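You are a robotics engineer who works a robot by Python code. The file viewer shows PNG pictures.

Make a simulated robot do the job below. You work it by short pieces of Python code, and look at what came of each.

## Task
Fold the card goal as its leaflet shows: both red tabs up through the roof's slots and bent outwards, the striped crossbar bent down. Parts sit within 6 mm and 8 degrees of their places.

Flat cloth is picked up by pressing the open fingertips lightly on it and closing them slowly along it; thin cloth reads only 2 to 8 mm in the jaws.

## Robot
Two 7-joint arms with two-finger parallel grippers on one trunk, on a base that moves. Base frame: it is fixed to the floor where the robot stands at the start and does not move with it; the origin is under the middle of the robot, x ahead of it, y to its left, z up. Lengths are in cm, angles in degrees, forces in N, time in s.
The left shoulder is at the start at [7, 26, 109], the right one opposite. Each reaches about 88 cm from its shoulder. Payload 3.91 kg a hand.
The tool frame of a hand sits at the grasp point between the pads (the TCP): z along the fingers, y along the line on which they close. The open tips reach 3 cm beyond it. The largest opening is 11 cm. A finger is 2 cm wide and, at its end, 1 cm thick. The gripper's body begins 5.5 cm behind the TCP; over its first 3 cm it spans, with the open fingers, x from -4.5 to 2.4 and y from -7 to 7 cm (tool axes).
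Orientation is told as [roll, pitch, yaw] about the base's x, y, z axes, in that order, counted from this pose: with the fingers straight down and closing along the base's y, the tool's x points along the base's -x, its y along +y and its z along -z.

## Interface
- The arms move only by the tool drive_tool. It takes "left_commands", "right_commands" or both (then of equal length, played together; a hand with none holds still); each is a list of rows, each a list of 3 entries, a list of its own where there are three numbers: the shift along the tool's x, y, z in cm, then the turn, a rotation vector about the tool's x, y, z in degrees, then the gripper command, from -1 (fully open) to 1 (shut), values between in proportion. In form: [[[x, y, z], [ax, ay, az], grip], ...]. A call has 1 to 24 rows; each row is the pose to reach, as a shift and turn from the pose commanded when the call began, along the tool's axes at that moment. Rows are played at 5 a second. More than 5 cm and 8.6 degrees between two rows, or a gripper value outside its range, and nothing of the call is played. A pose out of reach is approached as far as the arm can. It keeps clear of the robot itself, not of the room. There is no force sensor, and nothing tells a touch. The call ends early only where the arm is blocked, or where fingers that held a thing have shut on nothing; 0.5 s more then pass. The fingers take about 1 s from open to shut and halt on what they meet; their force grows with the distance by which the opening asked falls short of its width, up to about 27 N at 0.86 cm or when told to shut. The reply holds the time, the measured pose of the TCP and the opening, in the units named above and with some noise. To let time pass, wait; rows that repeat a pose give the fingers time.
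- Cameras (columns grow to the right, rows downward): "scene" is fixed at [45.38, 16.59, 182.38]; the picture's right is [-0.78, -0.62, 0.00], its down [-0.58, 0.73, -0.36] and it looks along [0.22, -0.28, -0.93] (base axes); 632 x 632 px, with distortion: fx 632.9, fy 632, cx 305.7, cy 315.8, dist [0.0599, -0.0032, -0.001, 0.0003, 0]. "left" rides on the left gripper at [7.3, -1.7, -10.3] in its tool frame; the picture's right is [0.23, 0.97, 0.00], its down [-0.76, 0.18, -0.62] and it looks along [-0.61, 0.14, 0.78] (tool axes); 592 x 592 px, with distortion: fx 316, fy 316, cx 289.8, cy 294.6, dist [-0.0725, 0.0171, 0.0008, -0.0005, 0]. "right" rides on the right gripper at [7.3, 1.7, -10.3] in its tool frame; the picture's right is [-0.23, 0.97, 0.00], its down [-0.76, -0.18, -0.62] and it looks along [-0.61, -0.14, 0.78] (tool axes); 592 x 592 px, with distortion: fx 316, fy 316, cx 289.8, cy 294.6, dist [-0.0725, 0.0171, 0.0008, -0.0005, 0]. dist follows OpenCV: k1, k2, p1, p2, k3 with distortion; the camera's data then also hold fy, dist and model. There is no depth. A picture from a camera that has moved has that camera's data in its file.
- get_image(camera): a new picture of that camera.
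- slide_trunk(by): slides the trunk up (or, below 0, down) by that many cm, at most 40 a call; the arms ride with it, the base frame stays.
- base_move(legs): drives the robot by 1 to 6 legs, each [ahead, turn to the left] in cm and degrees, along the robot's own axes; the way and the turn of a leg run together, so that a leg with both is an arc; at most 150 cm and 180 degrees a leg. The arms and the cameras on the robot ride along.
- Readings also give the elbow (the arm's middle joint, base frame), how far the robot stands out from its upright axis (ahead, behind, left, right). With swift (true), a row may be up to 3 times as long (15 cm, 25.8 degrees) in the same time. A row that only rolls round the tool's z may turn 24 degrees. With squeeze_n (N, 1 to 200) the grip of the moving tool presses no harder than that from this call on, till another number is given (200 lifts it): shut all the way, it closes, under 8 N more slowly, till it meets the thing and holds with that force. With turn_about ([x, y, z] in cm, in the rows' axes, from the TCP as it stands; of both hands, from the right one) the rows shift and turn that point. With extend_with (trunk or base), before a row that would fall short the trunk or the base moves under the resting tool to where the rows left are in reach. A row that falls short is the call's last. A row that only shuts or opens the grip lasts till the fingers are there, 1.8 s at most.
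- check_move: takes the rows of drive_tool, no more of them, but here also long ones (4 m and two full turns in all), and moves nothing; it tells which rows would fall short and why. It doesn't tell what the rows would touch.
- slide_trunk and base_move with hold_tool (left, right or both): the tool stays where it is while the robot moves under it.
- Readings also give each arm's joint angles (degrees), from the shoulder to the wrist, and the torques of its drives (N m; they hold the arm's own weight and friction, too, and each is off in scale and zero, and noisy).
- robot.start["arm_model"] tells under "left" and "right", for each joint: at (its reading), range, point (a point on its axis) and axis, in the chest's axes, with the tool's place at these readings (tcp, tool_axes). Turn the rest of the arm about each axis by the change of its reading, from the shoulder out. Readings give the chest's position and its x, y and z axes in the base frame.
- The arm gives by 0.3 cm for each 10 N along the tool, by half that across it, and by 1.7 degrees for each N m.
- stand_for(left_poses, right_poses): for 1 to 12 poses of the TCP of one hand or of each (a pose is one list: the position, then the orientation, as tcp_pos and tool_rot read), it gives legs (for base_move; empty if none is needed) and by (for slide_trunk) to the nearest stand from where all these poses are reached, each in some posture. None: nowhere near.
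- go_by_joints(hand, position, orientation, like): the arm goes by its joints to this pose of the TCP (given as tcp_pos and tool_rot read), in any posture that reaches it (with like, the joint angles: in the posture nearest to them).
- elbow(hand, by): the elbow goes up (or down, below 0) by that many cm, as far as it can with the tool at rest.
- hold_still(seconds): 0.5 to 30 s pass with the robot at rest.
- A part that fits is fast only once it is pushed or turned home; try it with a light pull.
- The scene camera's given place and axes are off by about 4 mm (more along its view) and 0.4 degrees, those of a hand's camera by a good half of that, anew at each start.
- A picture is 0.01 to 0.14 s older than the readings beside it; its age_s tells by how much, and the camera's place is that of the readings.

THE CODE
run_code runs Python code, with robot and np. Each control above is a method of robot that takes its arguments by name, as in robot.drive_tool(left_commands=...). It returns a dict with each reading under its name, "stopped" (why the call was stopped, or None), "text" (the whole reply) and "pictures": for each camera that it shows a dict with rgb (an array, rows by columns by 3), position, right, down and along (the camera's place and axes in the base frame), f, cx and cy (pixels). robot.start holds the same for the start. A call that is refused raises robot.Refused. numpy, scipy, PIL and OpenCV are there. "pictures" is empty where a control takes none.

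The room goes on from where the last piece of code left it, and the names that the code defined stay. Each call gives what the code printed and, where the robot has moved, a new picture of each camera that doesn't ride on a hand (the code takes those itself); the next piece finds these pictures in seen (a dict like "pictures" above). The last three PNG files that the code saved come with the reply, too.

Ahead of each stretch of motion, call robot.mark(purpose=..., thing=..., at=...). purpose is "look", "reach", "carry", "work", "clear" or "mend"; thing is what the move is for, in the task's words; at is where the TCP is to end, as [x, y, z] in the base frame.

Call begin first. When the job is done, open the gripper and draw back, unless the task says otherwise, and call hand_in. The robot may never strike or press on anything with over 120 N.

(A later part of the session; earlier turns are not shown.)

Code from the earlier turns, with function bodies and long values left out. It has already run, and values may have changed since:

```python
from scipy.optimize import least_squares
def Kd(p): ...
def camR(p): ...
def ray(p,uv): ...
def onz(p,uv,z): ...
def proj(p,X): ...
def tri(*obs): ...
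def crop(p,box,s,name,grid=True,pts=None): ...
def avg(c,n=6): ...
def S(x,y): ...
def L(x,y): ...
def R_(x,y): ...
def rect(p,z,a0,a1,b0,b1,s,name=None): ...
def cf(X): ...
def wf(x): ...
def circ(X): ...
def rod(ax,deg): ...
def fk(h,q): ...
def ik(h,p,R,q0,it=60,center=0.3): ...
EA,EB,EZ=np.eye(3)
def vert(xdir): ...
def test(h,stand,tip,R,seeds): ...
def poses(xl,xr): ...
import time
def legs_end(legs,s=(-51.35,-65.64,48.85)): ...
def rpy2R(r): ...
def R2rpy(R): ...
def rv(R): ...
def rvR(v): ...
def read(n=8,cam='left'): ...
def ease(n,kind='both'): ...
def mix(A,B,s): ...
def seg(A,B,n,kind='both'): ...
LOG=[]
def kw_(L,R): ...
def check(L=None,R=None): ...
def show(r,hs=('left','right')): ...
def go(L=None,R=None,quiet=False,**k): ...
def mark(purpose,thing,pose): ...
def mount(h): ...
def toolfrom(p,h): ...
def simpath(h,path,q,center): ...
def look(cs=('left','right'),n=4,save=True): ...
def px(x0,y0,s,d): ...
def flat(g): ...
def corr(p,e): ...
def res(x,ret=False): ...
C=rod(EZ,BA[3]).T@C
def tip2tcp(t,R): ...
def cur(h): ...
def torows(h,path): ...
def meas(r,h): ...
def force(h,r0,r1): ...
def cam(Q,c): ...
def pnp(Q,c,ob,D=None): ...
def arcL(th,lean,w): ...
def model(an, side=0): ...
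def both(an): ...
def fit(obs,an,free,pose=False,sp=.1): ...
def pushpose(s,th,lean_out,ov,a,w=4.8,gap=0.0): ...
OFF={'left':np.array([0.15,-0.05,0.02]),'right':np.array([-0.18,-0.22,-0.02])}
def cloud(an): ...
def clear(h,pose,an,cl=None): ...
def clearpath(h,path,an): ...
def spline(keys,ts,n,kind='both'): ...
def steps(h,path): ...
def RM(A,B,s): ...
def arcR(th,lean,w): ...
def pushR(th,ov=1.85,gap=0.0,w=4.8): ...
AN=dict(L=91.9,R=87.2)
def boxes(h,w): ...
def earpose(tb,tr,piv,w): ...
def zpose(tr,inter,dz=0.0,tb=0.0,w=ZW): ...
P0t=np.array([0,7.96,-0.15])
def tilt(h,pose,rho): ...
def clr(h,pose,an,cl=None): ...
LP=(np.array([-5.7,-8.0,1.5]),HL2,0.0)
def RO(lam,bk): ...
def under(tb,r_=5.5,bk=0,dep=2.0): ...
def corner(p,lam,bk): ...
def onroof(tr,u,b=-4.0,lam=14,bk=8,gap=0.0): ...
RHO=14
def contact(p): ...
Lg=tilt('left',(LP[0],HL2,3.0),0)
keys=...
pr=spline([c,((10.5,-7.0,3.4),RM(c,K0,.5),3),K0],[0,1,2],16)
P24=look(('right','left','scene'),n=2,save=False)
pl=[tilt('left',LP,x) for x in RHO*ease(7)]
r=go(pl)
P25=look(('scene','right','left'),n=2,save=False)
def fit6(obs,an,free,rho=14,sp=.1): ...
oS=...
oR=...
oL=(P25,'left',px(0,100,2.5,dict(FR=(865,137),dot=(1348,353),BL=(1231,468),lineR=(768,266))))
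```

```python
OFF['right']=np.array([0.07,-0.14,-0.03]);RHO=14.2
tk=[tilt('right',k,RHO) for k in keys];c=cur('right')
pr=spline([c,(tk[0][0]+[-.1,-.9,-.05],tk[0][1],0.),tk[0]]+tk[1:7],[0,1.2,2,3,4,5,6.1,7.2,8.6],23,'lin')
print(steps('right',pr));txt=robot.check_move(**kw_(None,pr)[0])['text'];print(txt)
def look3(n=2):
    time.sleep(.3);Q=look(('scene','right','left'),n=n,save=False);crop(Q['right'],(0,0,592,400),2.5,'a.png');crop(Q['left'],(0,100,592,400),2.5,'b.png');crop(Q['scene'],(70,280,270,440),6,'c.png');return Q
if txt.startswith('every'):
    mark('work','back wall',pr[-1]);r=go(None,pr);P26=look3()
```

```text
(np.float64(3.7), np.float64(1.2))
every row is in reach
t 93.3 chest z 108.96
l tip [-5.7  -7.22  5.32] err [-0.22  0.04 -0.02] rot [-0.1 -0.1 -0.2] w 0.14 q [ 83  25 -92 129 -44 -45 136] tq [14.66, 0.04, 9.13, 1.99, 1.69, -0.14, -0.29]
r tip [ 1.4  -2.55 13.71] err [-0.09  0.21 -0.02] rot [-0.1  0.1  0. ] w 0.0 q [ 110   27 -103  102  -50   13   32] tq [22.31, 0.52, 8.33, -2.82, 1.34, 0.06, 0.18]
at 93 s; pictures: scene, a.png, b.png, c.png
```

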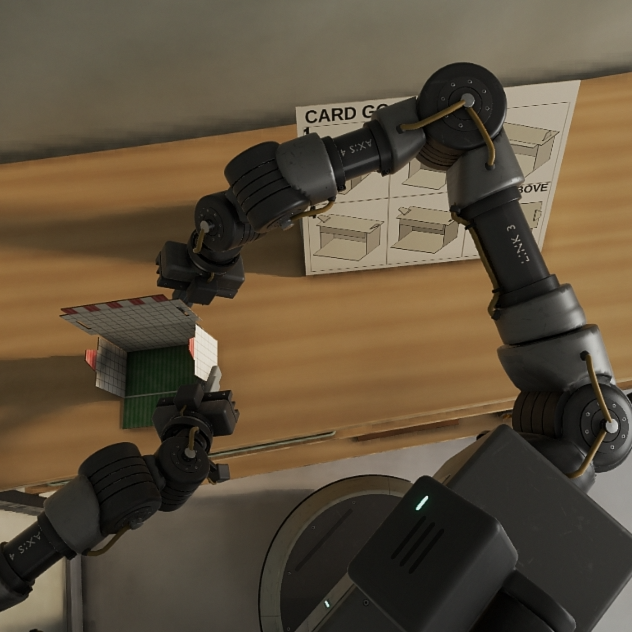

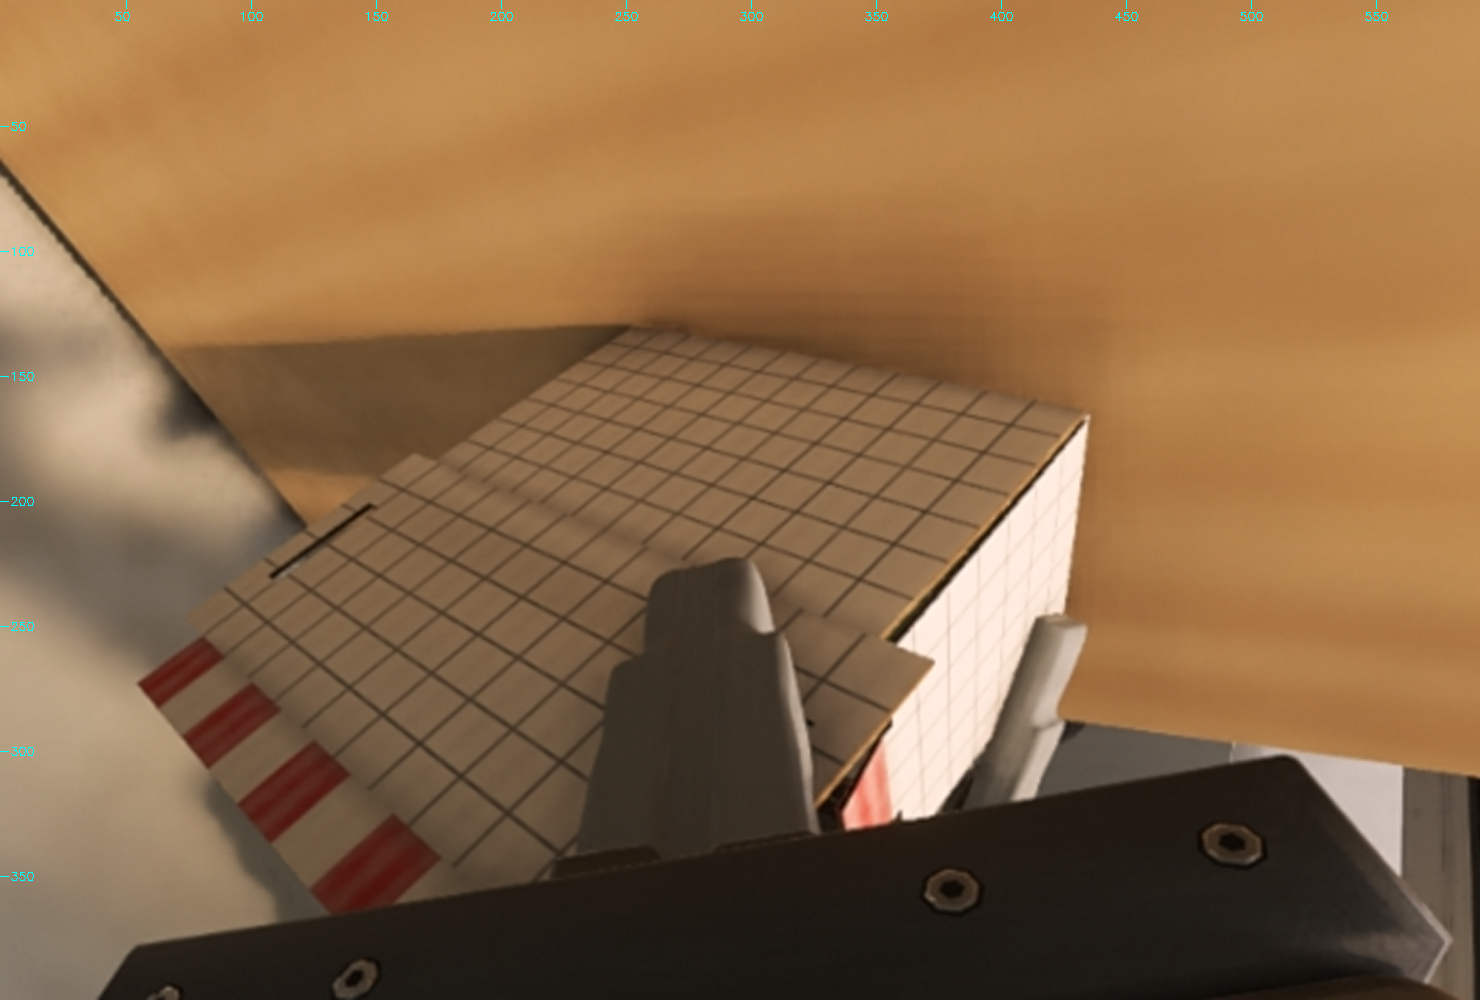

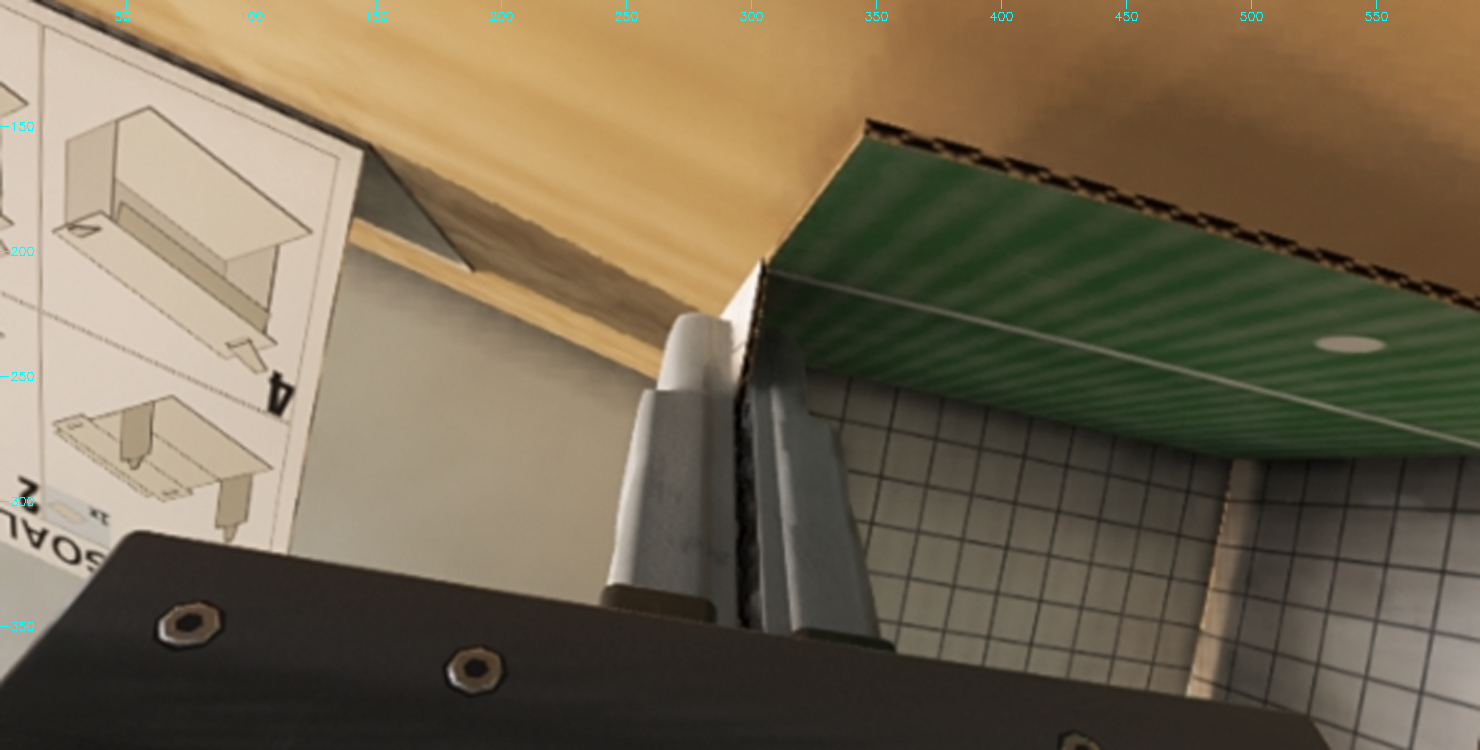

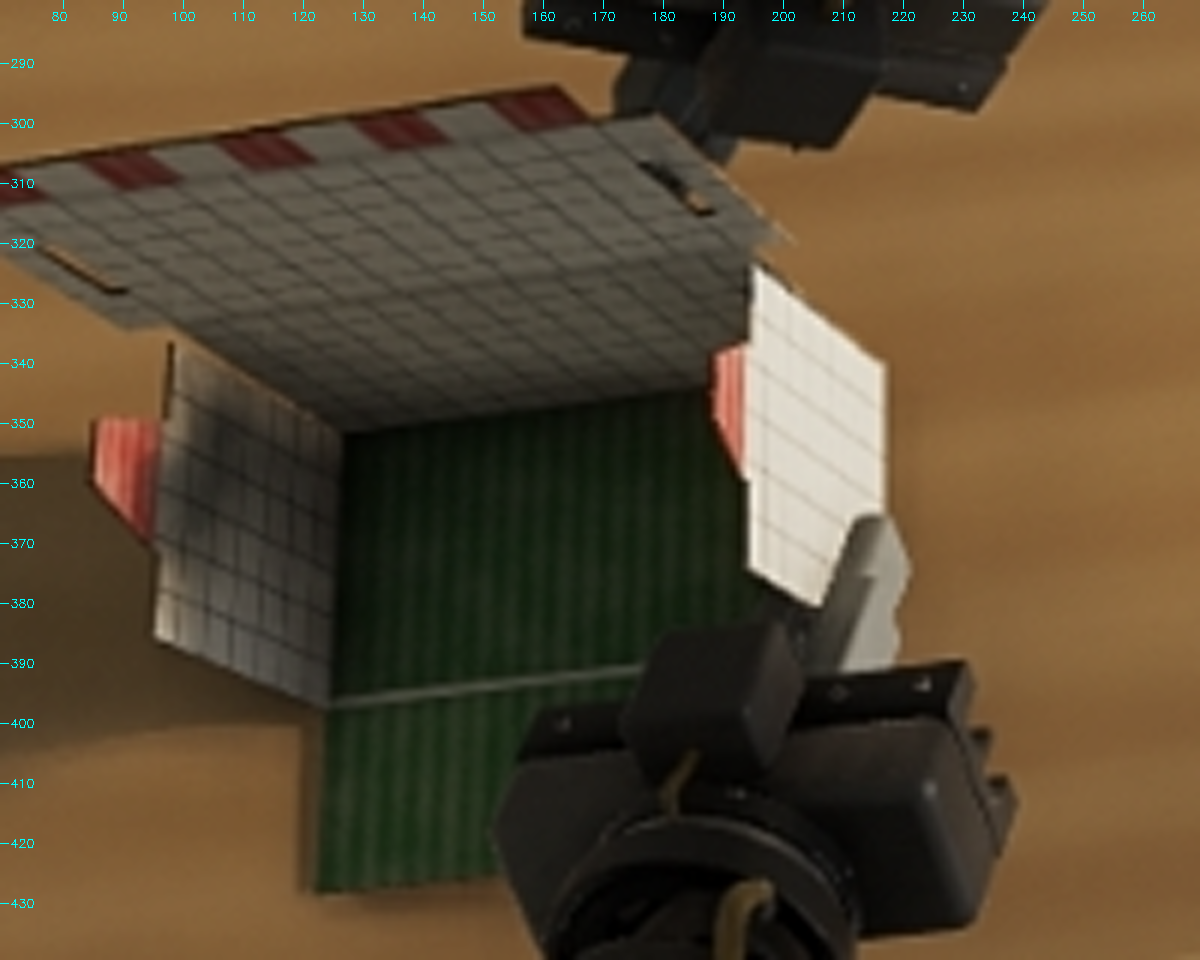

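```python
oS=(P26,'scene',px(70,280,6,{'LWf':(155,636),'LWb':(175,341),'LTf':(152,548),'LTb':(161,421),'LTtf':(92,476),'LTtb':(97,419),'lineL':(329,710),'BL':(343,435),'FL':(315,893),'roofLn':(129,329),'roofRf':(655,115),'roofRn':(792,243),'barRf':(556,87),"RWb'":(753,265),"RWf'":(749,565),"RTtf'":(714,413),"RTtb'":(715,350),"RWb0'":(885,366)}))
oR=(P26,'right',px(0,0,2.5,{"roofRn'":(932,660),"roofLn'":(416,453),"barLf'":(137,683),"barLn'":(203,636),"BR'":(1086,414),"BL'":(632,324)}))
oL=(P26,'left',px(0,100,2.5,dict(FR=(865,135),dot=(1350,344),lineR=(768,266))))
f=fit6([oS,oR,oL],dict(L=90,R=90,B=85),['L','R','B','roof'])
c=cur('right');pr=spline([c]+tk[7:],[0,1.8,3.2,4.1],12)
print(steps('right',pr));txt=robot.check_move(**kw_(None,pr)[0])['text'];print(txt)
if txt.startswith('every'):
    mark('work','roof',pr[-1]);r=go(None,pr);P27=look3()
```

```text
{'L': (90.2, 0.2), 'R': (90.4, 0.2), 'B': (88.0, 0.2), 'roof': (0.5, 0.4)} pose [ 0.01 -0.04  0.16 14.12 -0.16 -0.03] rms 1.07 cam shift [array([-0.,  0., -0.]), array([ 0.17, -0.  ,  0.08]), array([-0.09, -0.06, -0.06])]
(np.float64(4.1), np.float64(0.8))
every row is in reach
t 96.1 chest z 108.96
l tip [-5.73 -7.19  5.38] err [-0.25  0.06  0.05] rot [ 0.1 -0.4  0.4] w 0.14 q [ 83  25 -92 129 -44 -45 136] tq [14.14, -2.56, 8.47, 0.18, 1.79, 0.2, -0.23]
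r tip [-1.84  0.13 15.17] err [0.1  0.03 0.15] rot [-0.  -0.3 -0.1] w 0.0 q [ 118   -1 -112   73  -70   39   29] tq [22.55, 2.64, 6.34, -4.05, 1.02, 0.75, 0.11]
at 96 s; pictures: scene, a.png, b.png, c.png
```

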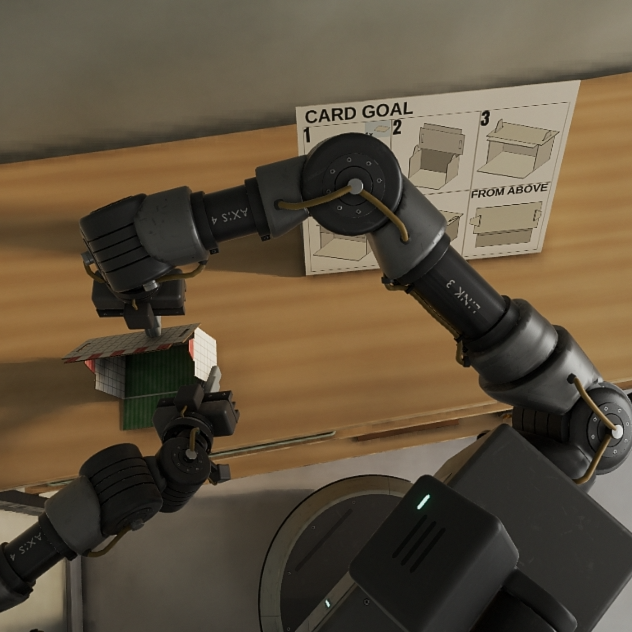

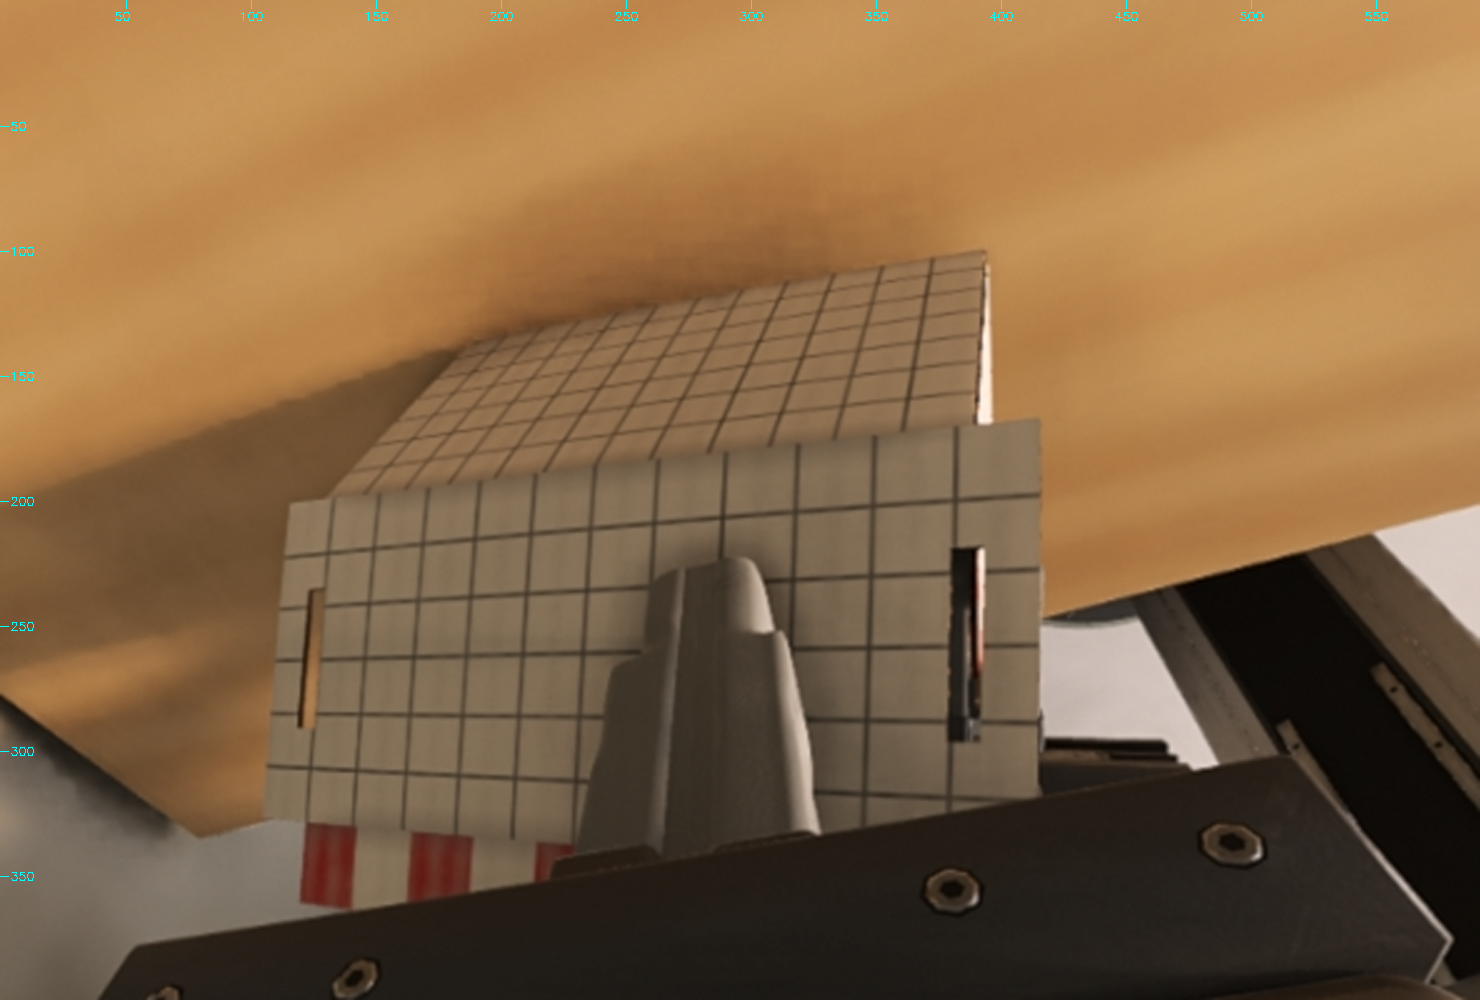

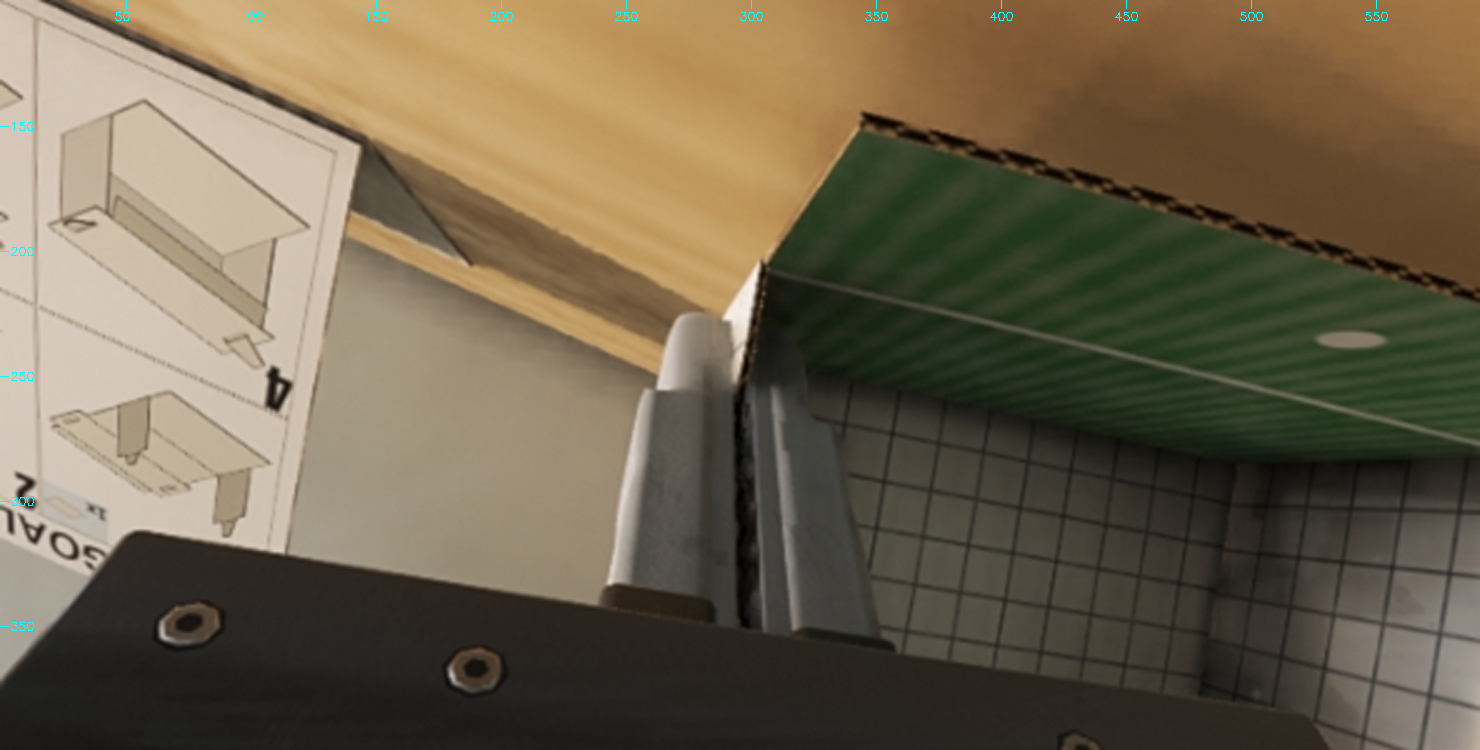

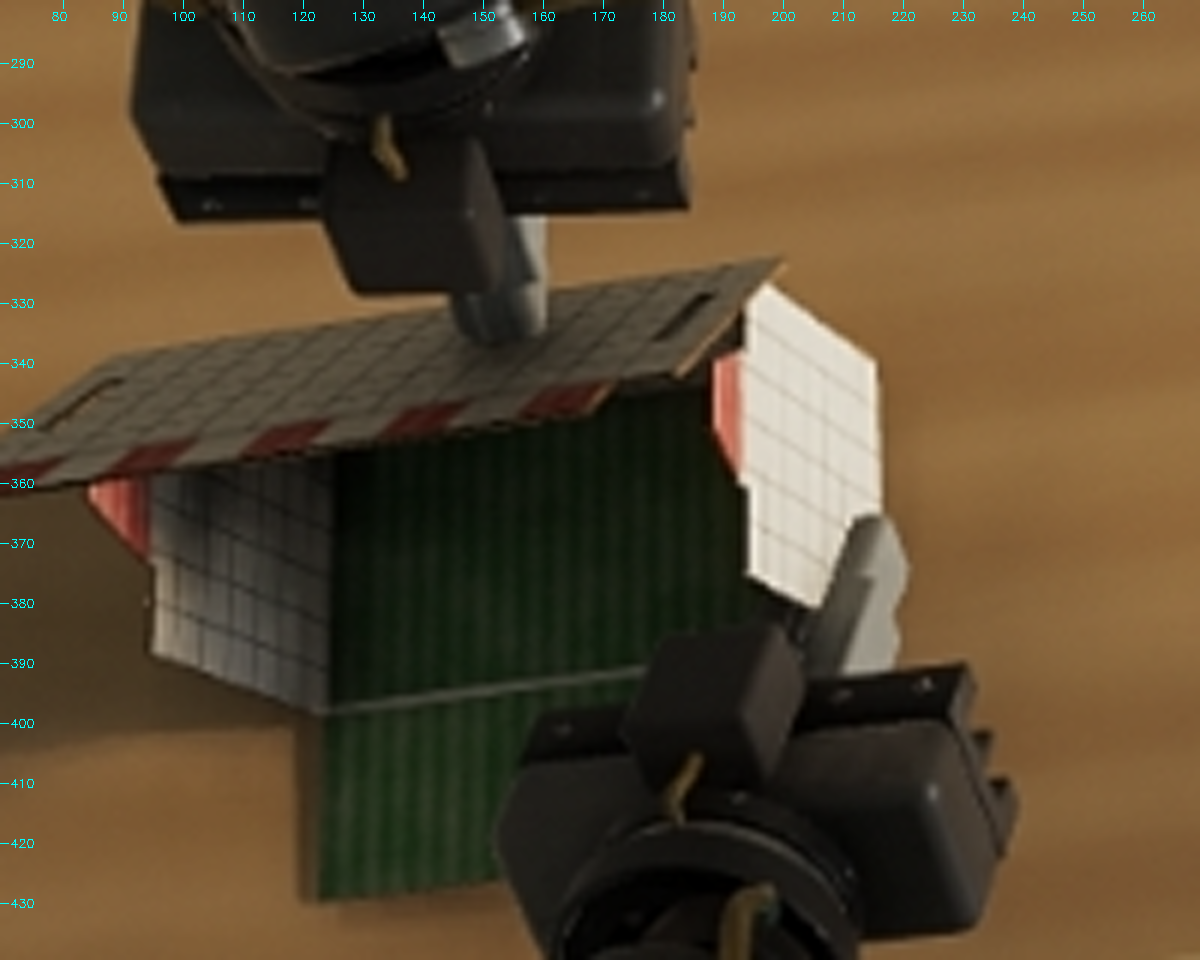

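```python
oS=(P27,'scene',px(70,280,6,{'LWf':(152,651),'LTf':(148,562),'LTtf':(88,492),'lineL':(326,715),'BL':(335,446),'FL':(316,902),"roofRn'":(783,257),"RWf'":(748,574),"RTtf'":(714,423),"RTtb'":(714,360),"RWb0'":(877,368)}))
oR=(P27,'right',px(0,0,2.5,{"roofRn'":(1040,419),"roofLn'":(290,503),"roofLf'":(263,818),"barLf'":(300,902),"barLn'":(306,822),"BR'":(985,250),"sR1'":(951,549),"sR2'":(984,547),"sR3'":(981,741),"sR4'":(949,741),"sL1'":(309,591),"sL2'":(326,589),"sL3'":(314,728),"sL4'":(297,728)}))
oL=(P27,'left',px(0,100,2.5,dict(FR=(860,128),dot=(1351,340),lineR=(768,266))))
f=fit6([oS,oR,oL],dict(L=90,R=90,B=89,roof=40),['L','R','B','roof'])
print(force('left',LOG[-2][0],LOG[-1][0]))
crop(P27['right'],(350,200,430,320),9,'a.png');crop(P27['scene'],(55,325,135,405),12,'b.png')
```

```text
{'L': (90.5, 0.2), 'R': (89.9, 0.3), 'B': (90.7, 0.2), 'roof': (36.0, 0.4)} pose [-0.23  0.15  0.32 13.98 -0.9   0.94] rms 1.11 cam shift [array([ 0.01, -0.  ,  0.01]), array([0.07, 0.02, 0.01]), array([-0.19,  0.01, -0.1 ])]
[-10.    3.3   5.7]
at 96 s; pictures: a.png, b.png
```

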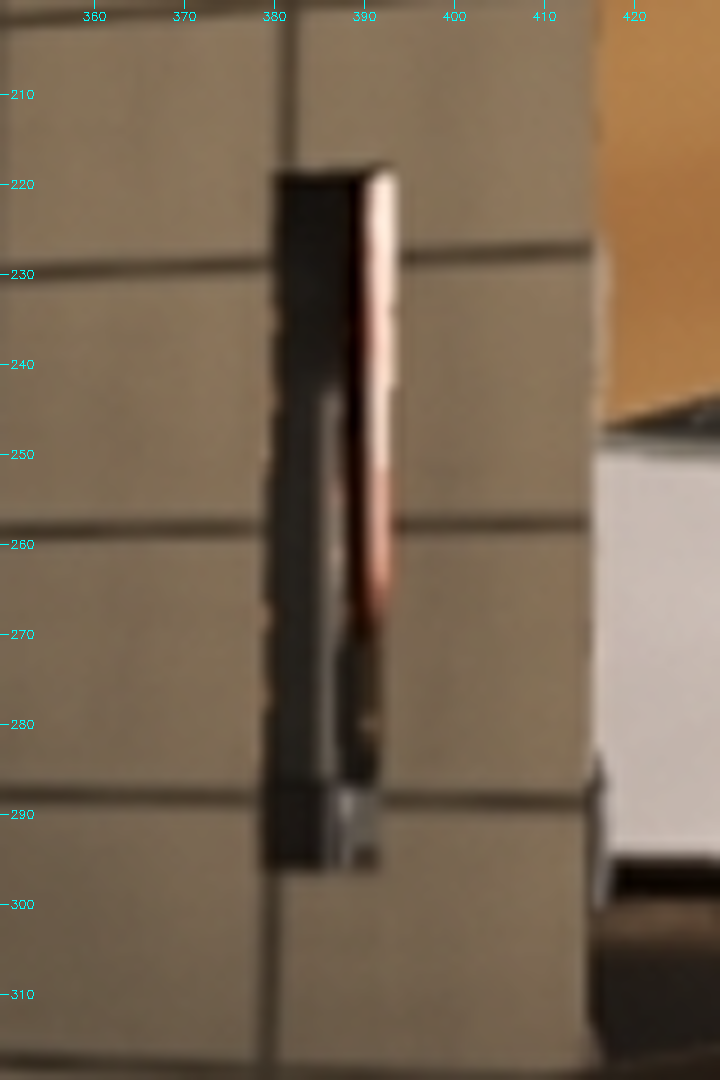

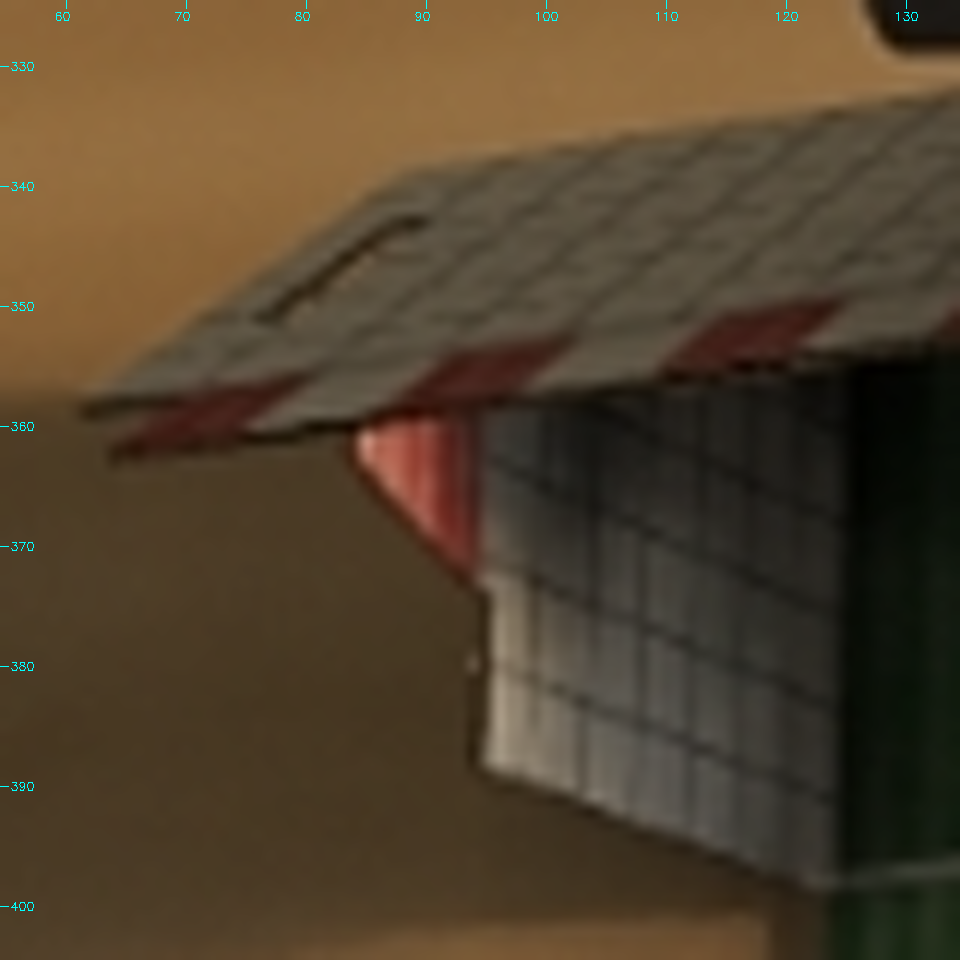

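```python
Mf,tf=f.M.copy(),f.t.copy()
c=cur('right');cc=c[0]+c[1]@np.array([-1,.25,.2])+np.array([0.12,0.05,0.1])
cq=Mf.T@(cc-tf-P0t)+P0t;hp=model(f.an,.5)['backR']*[1,0,1];v=cq-hp;u0=np.hypot(v[0],v[2]);a0=np.degrees(np.arctan2(-v[0],v[2]));print(cq,u0,a0)
c27=c
def roofdown(a,du,bk):
    q=hp+[-(u0+du)*np.sin(np.radians(a)),cq[1],(u0+du)*np.cos(np.radians(a))]
    R=rod(EA,-RHO)@RO(17,bk)
    return (P0t+Mf@(q-P0t)+tf-np.array([0.12,0.05,0.1])-R@np.array([-1,.25,.2]),R,0.0)
pr=[roofdown(a0+(60-a0)*s,-0.32*min(1,s*3),8-4*s) for s in ease(7)]
mark('work','roof',pr[-1]);r=go(None,pr);P28=look3()
```

```text
[-2.503 -3.566 12.352] 4.284243751648389 34.09564225594087
t 98.0 chest z 108.96
l tip [-5.68 -7.23  5.31] err [-0.2   0.02 -0.02] rot [0.  0.1 0.1] w 0.14 q [ 83  25 -92 129 -45 -45 136] tq [14.19, -1.45, 9.38, 0.77, 1.76, -0.28, -0.31]
r tip [-2.94 -0.24 13.59] err [0.01 0.06 0.04] rot [-0.2  0.  -0. ] w 0.0 q [ 118   -1 -111   78  -70   34   33] tq [21.03, 4.3, 6.31, -3.43, 0.85, 0.26, 0.2]
at 98 s; pictures: scene, a.png, b.png, c.png
```

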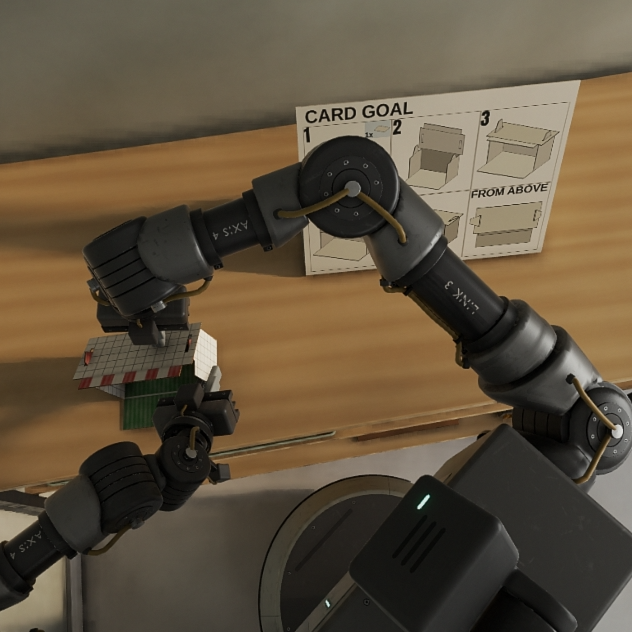

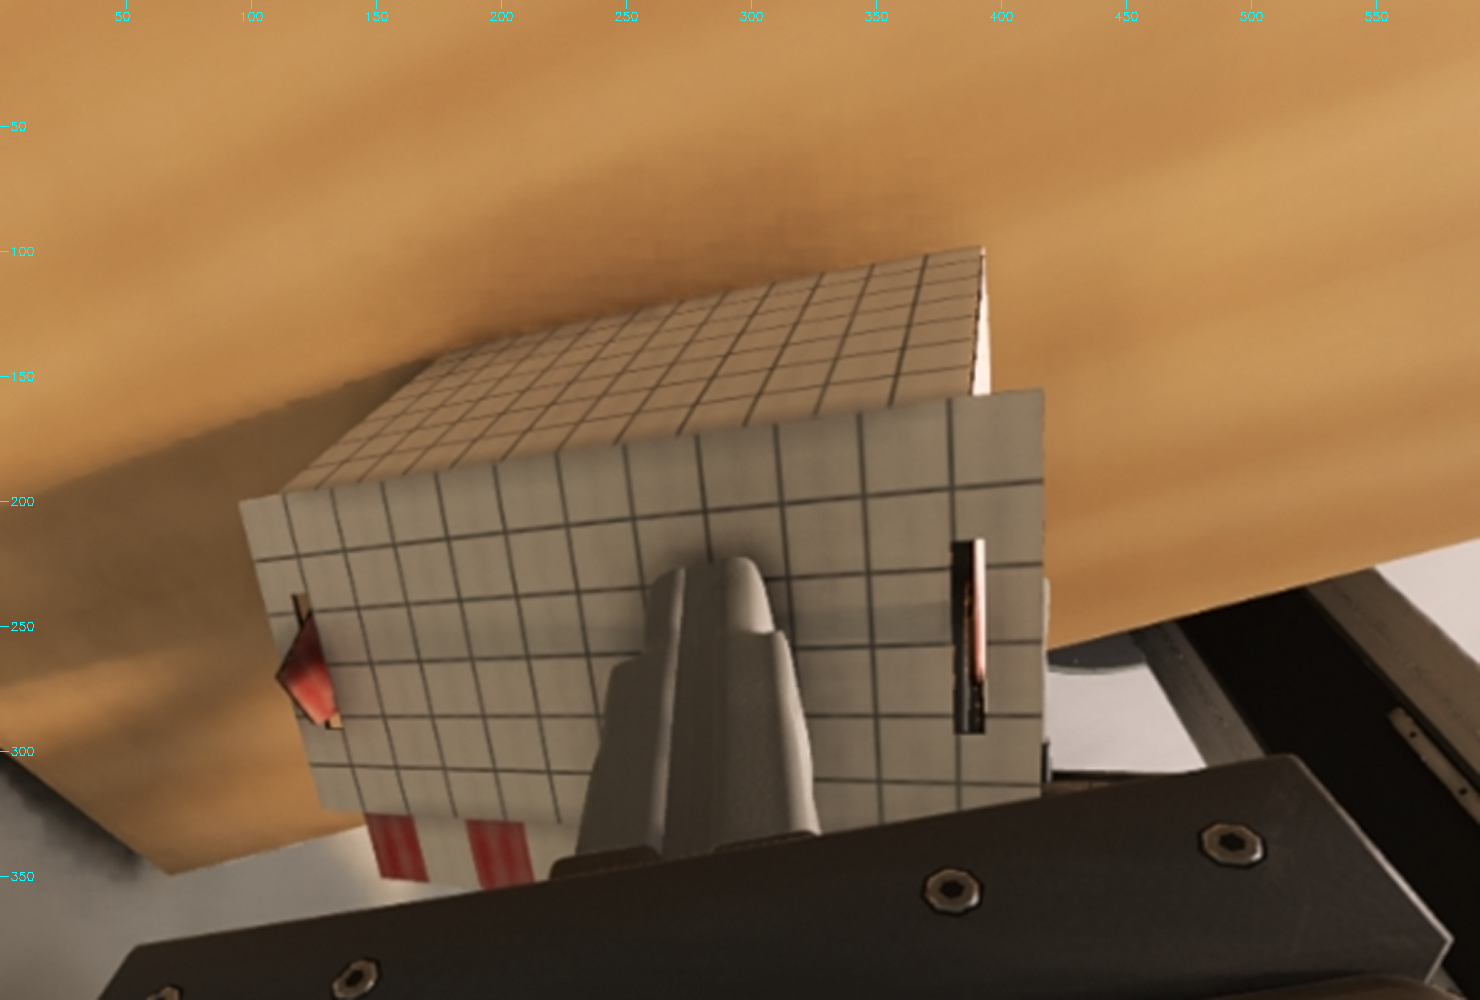

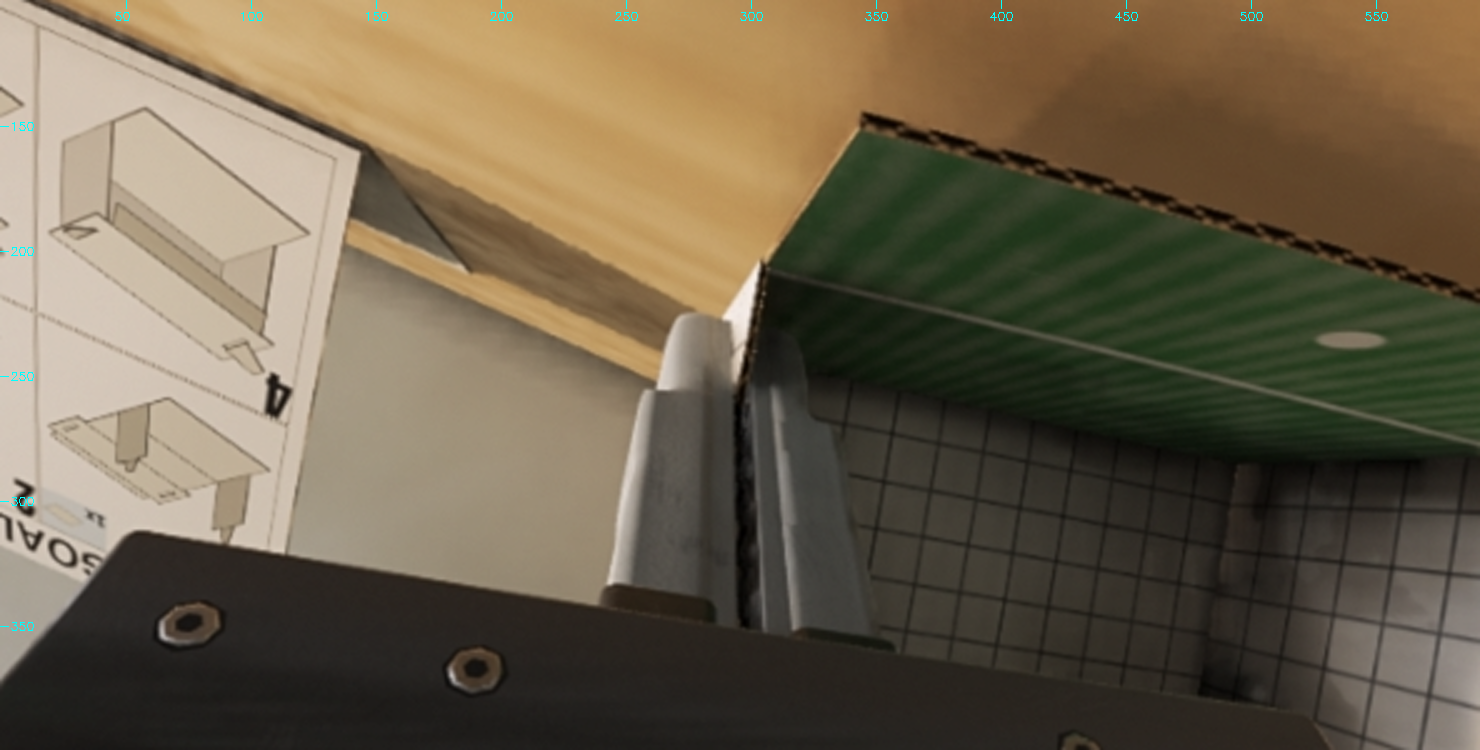

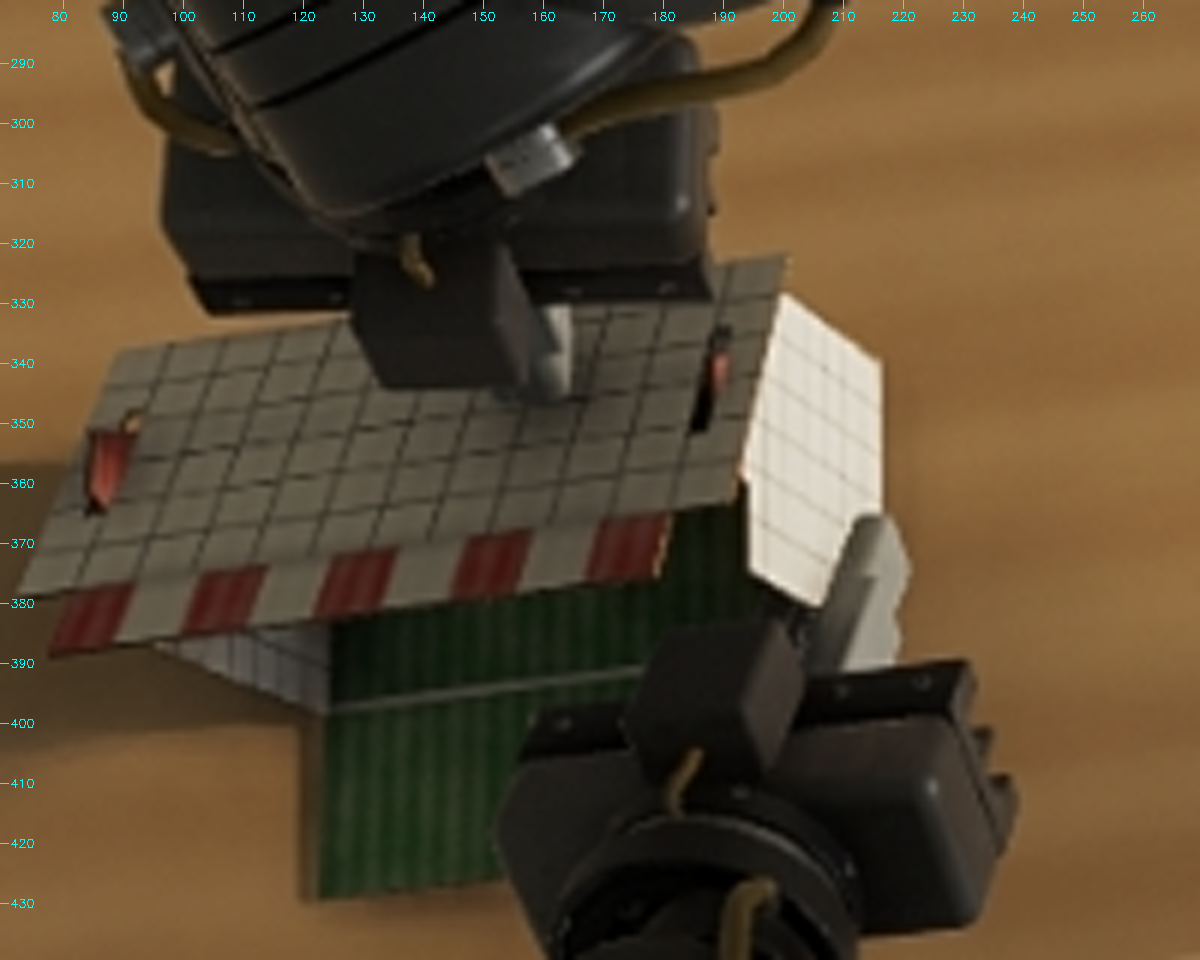

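```python
pr=[roofdown(60+12*s,-0.30,4-3*s) for s in ease(4)]
mark('work','roof',pr[-1]);r=go(None,pr);P29=look3();crop(P29['right'],(340,180,440,310),8,'b.png')
```

```text
t 99.2 chest z 108.96
l tip [-5.69 -7.24  5.3 ] err [-0.21  0.01 -0.03] rot [0.1 0.  0.2] w 0.14 q [ 83  25 -92 129 -45 -45 136] tq [15.08, -1.32, 9.12, 0.04, 1.86, -0.19, -0.3]
r tip [-3.27 -0.37 12.98] err [0.02 0.12 0.11] rot [ 0.  -0.3  0.1] w 0.0 q [ 118   -2 -110   81  -70   30   36] tq [21.62, 4.0, 5.49, -3.77, 0.66, 0.33, 0.07]
at 99 s; pictures: scene, a.png, c.png, b.png
```

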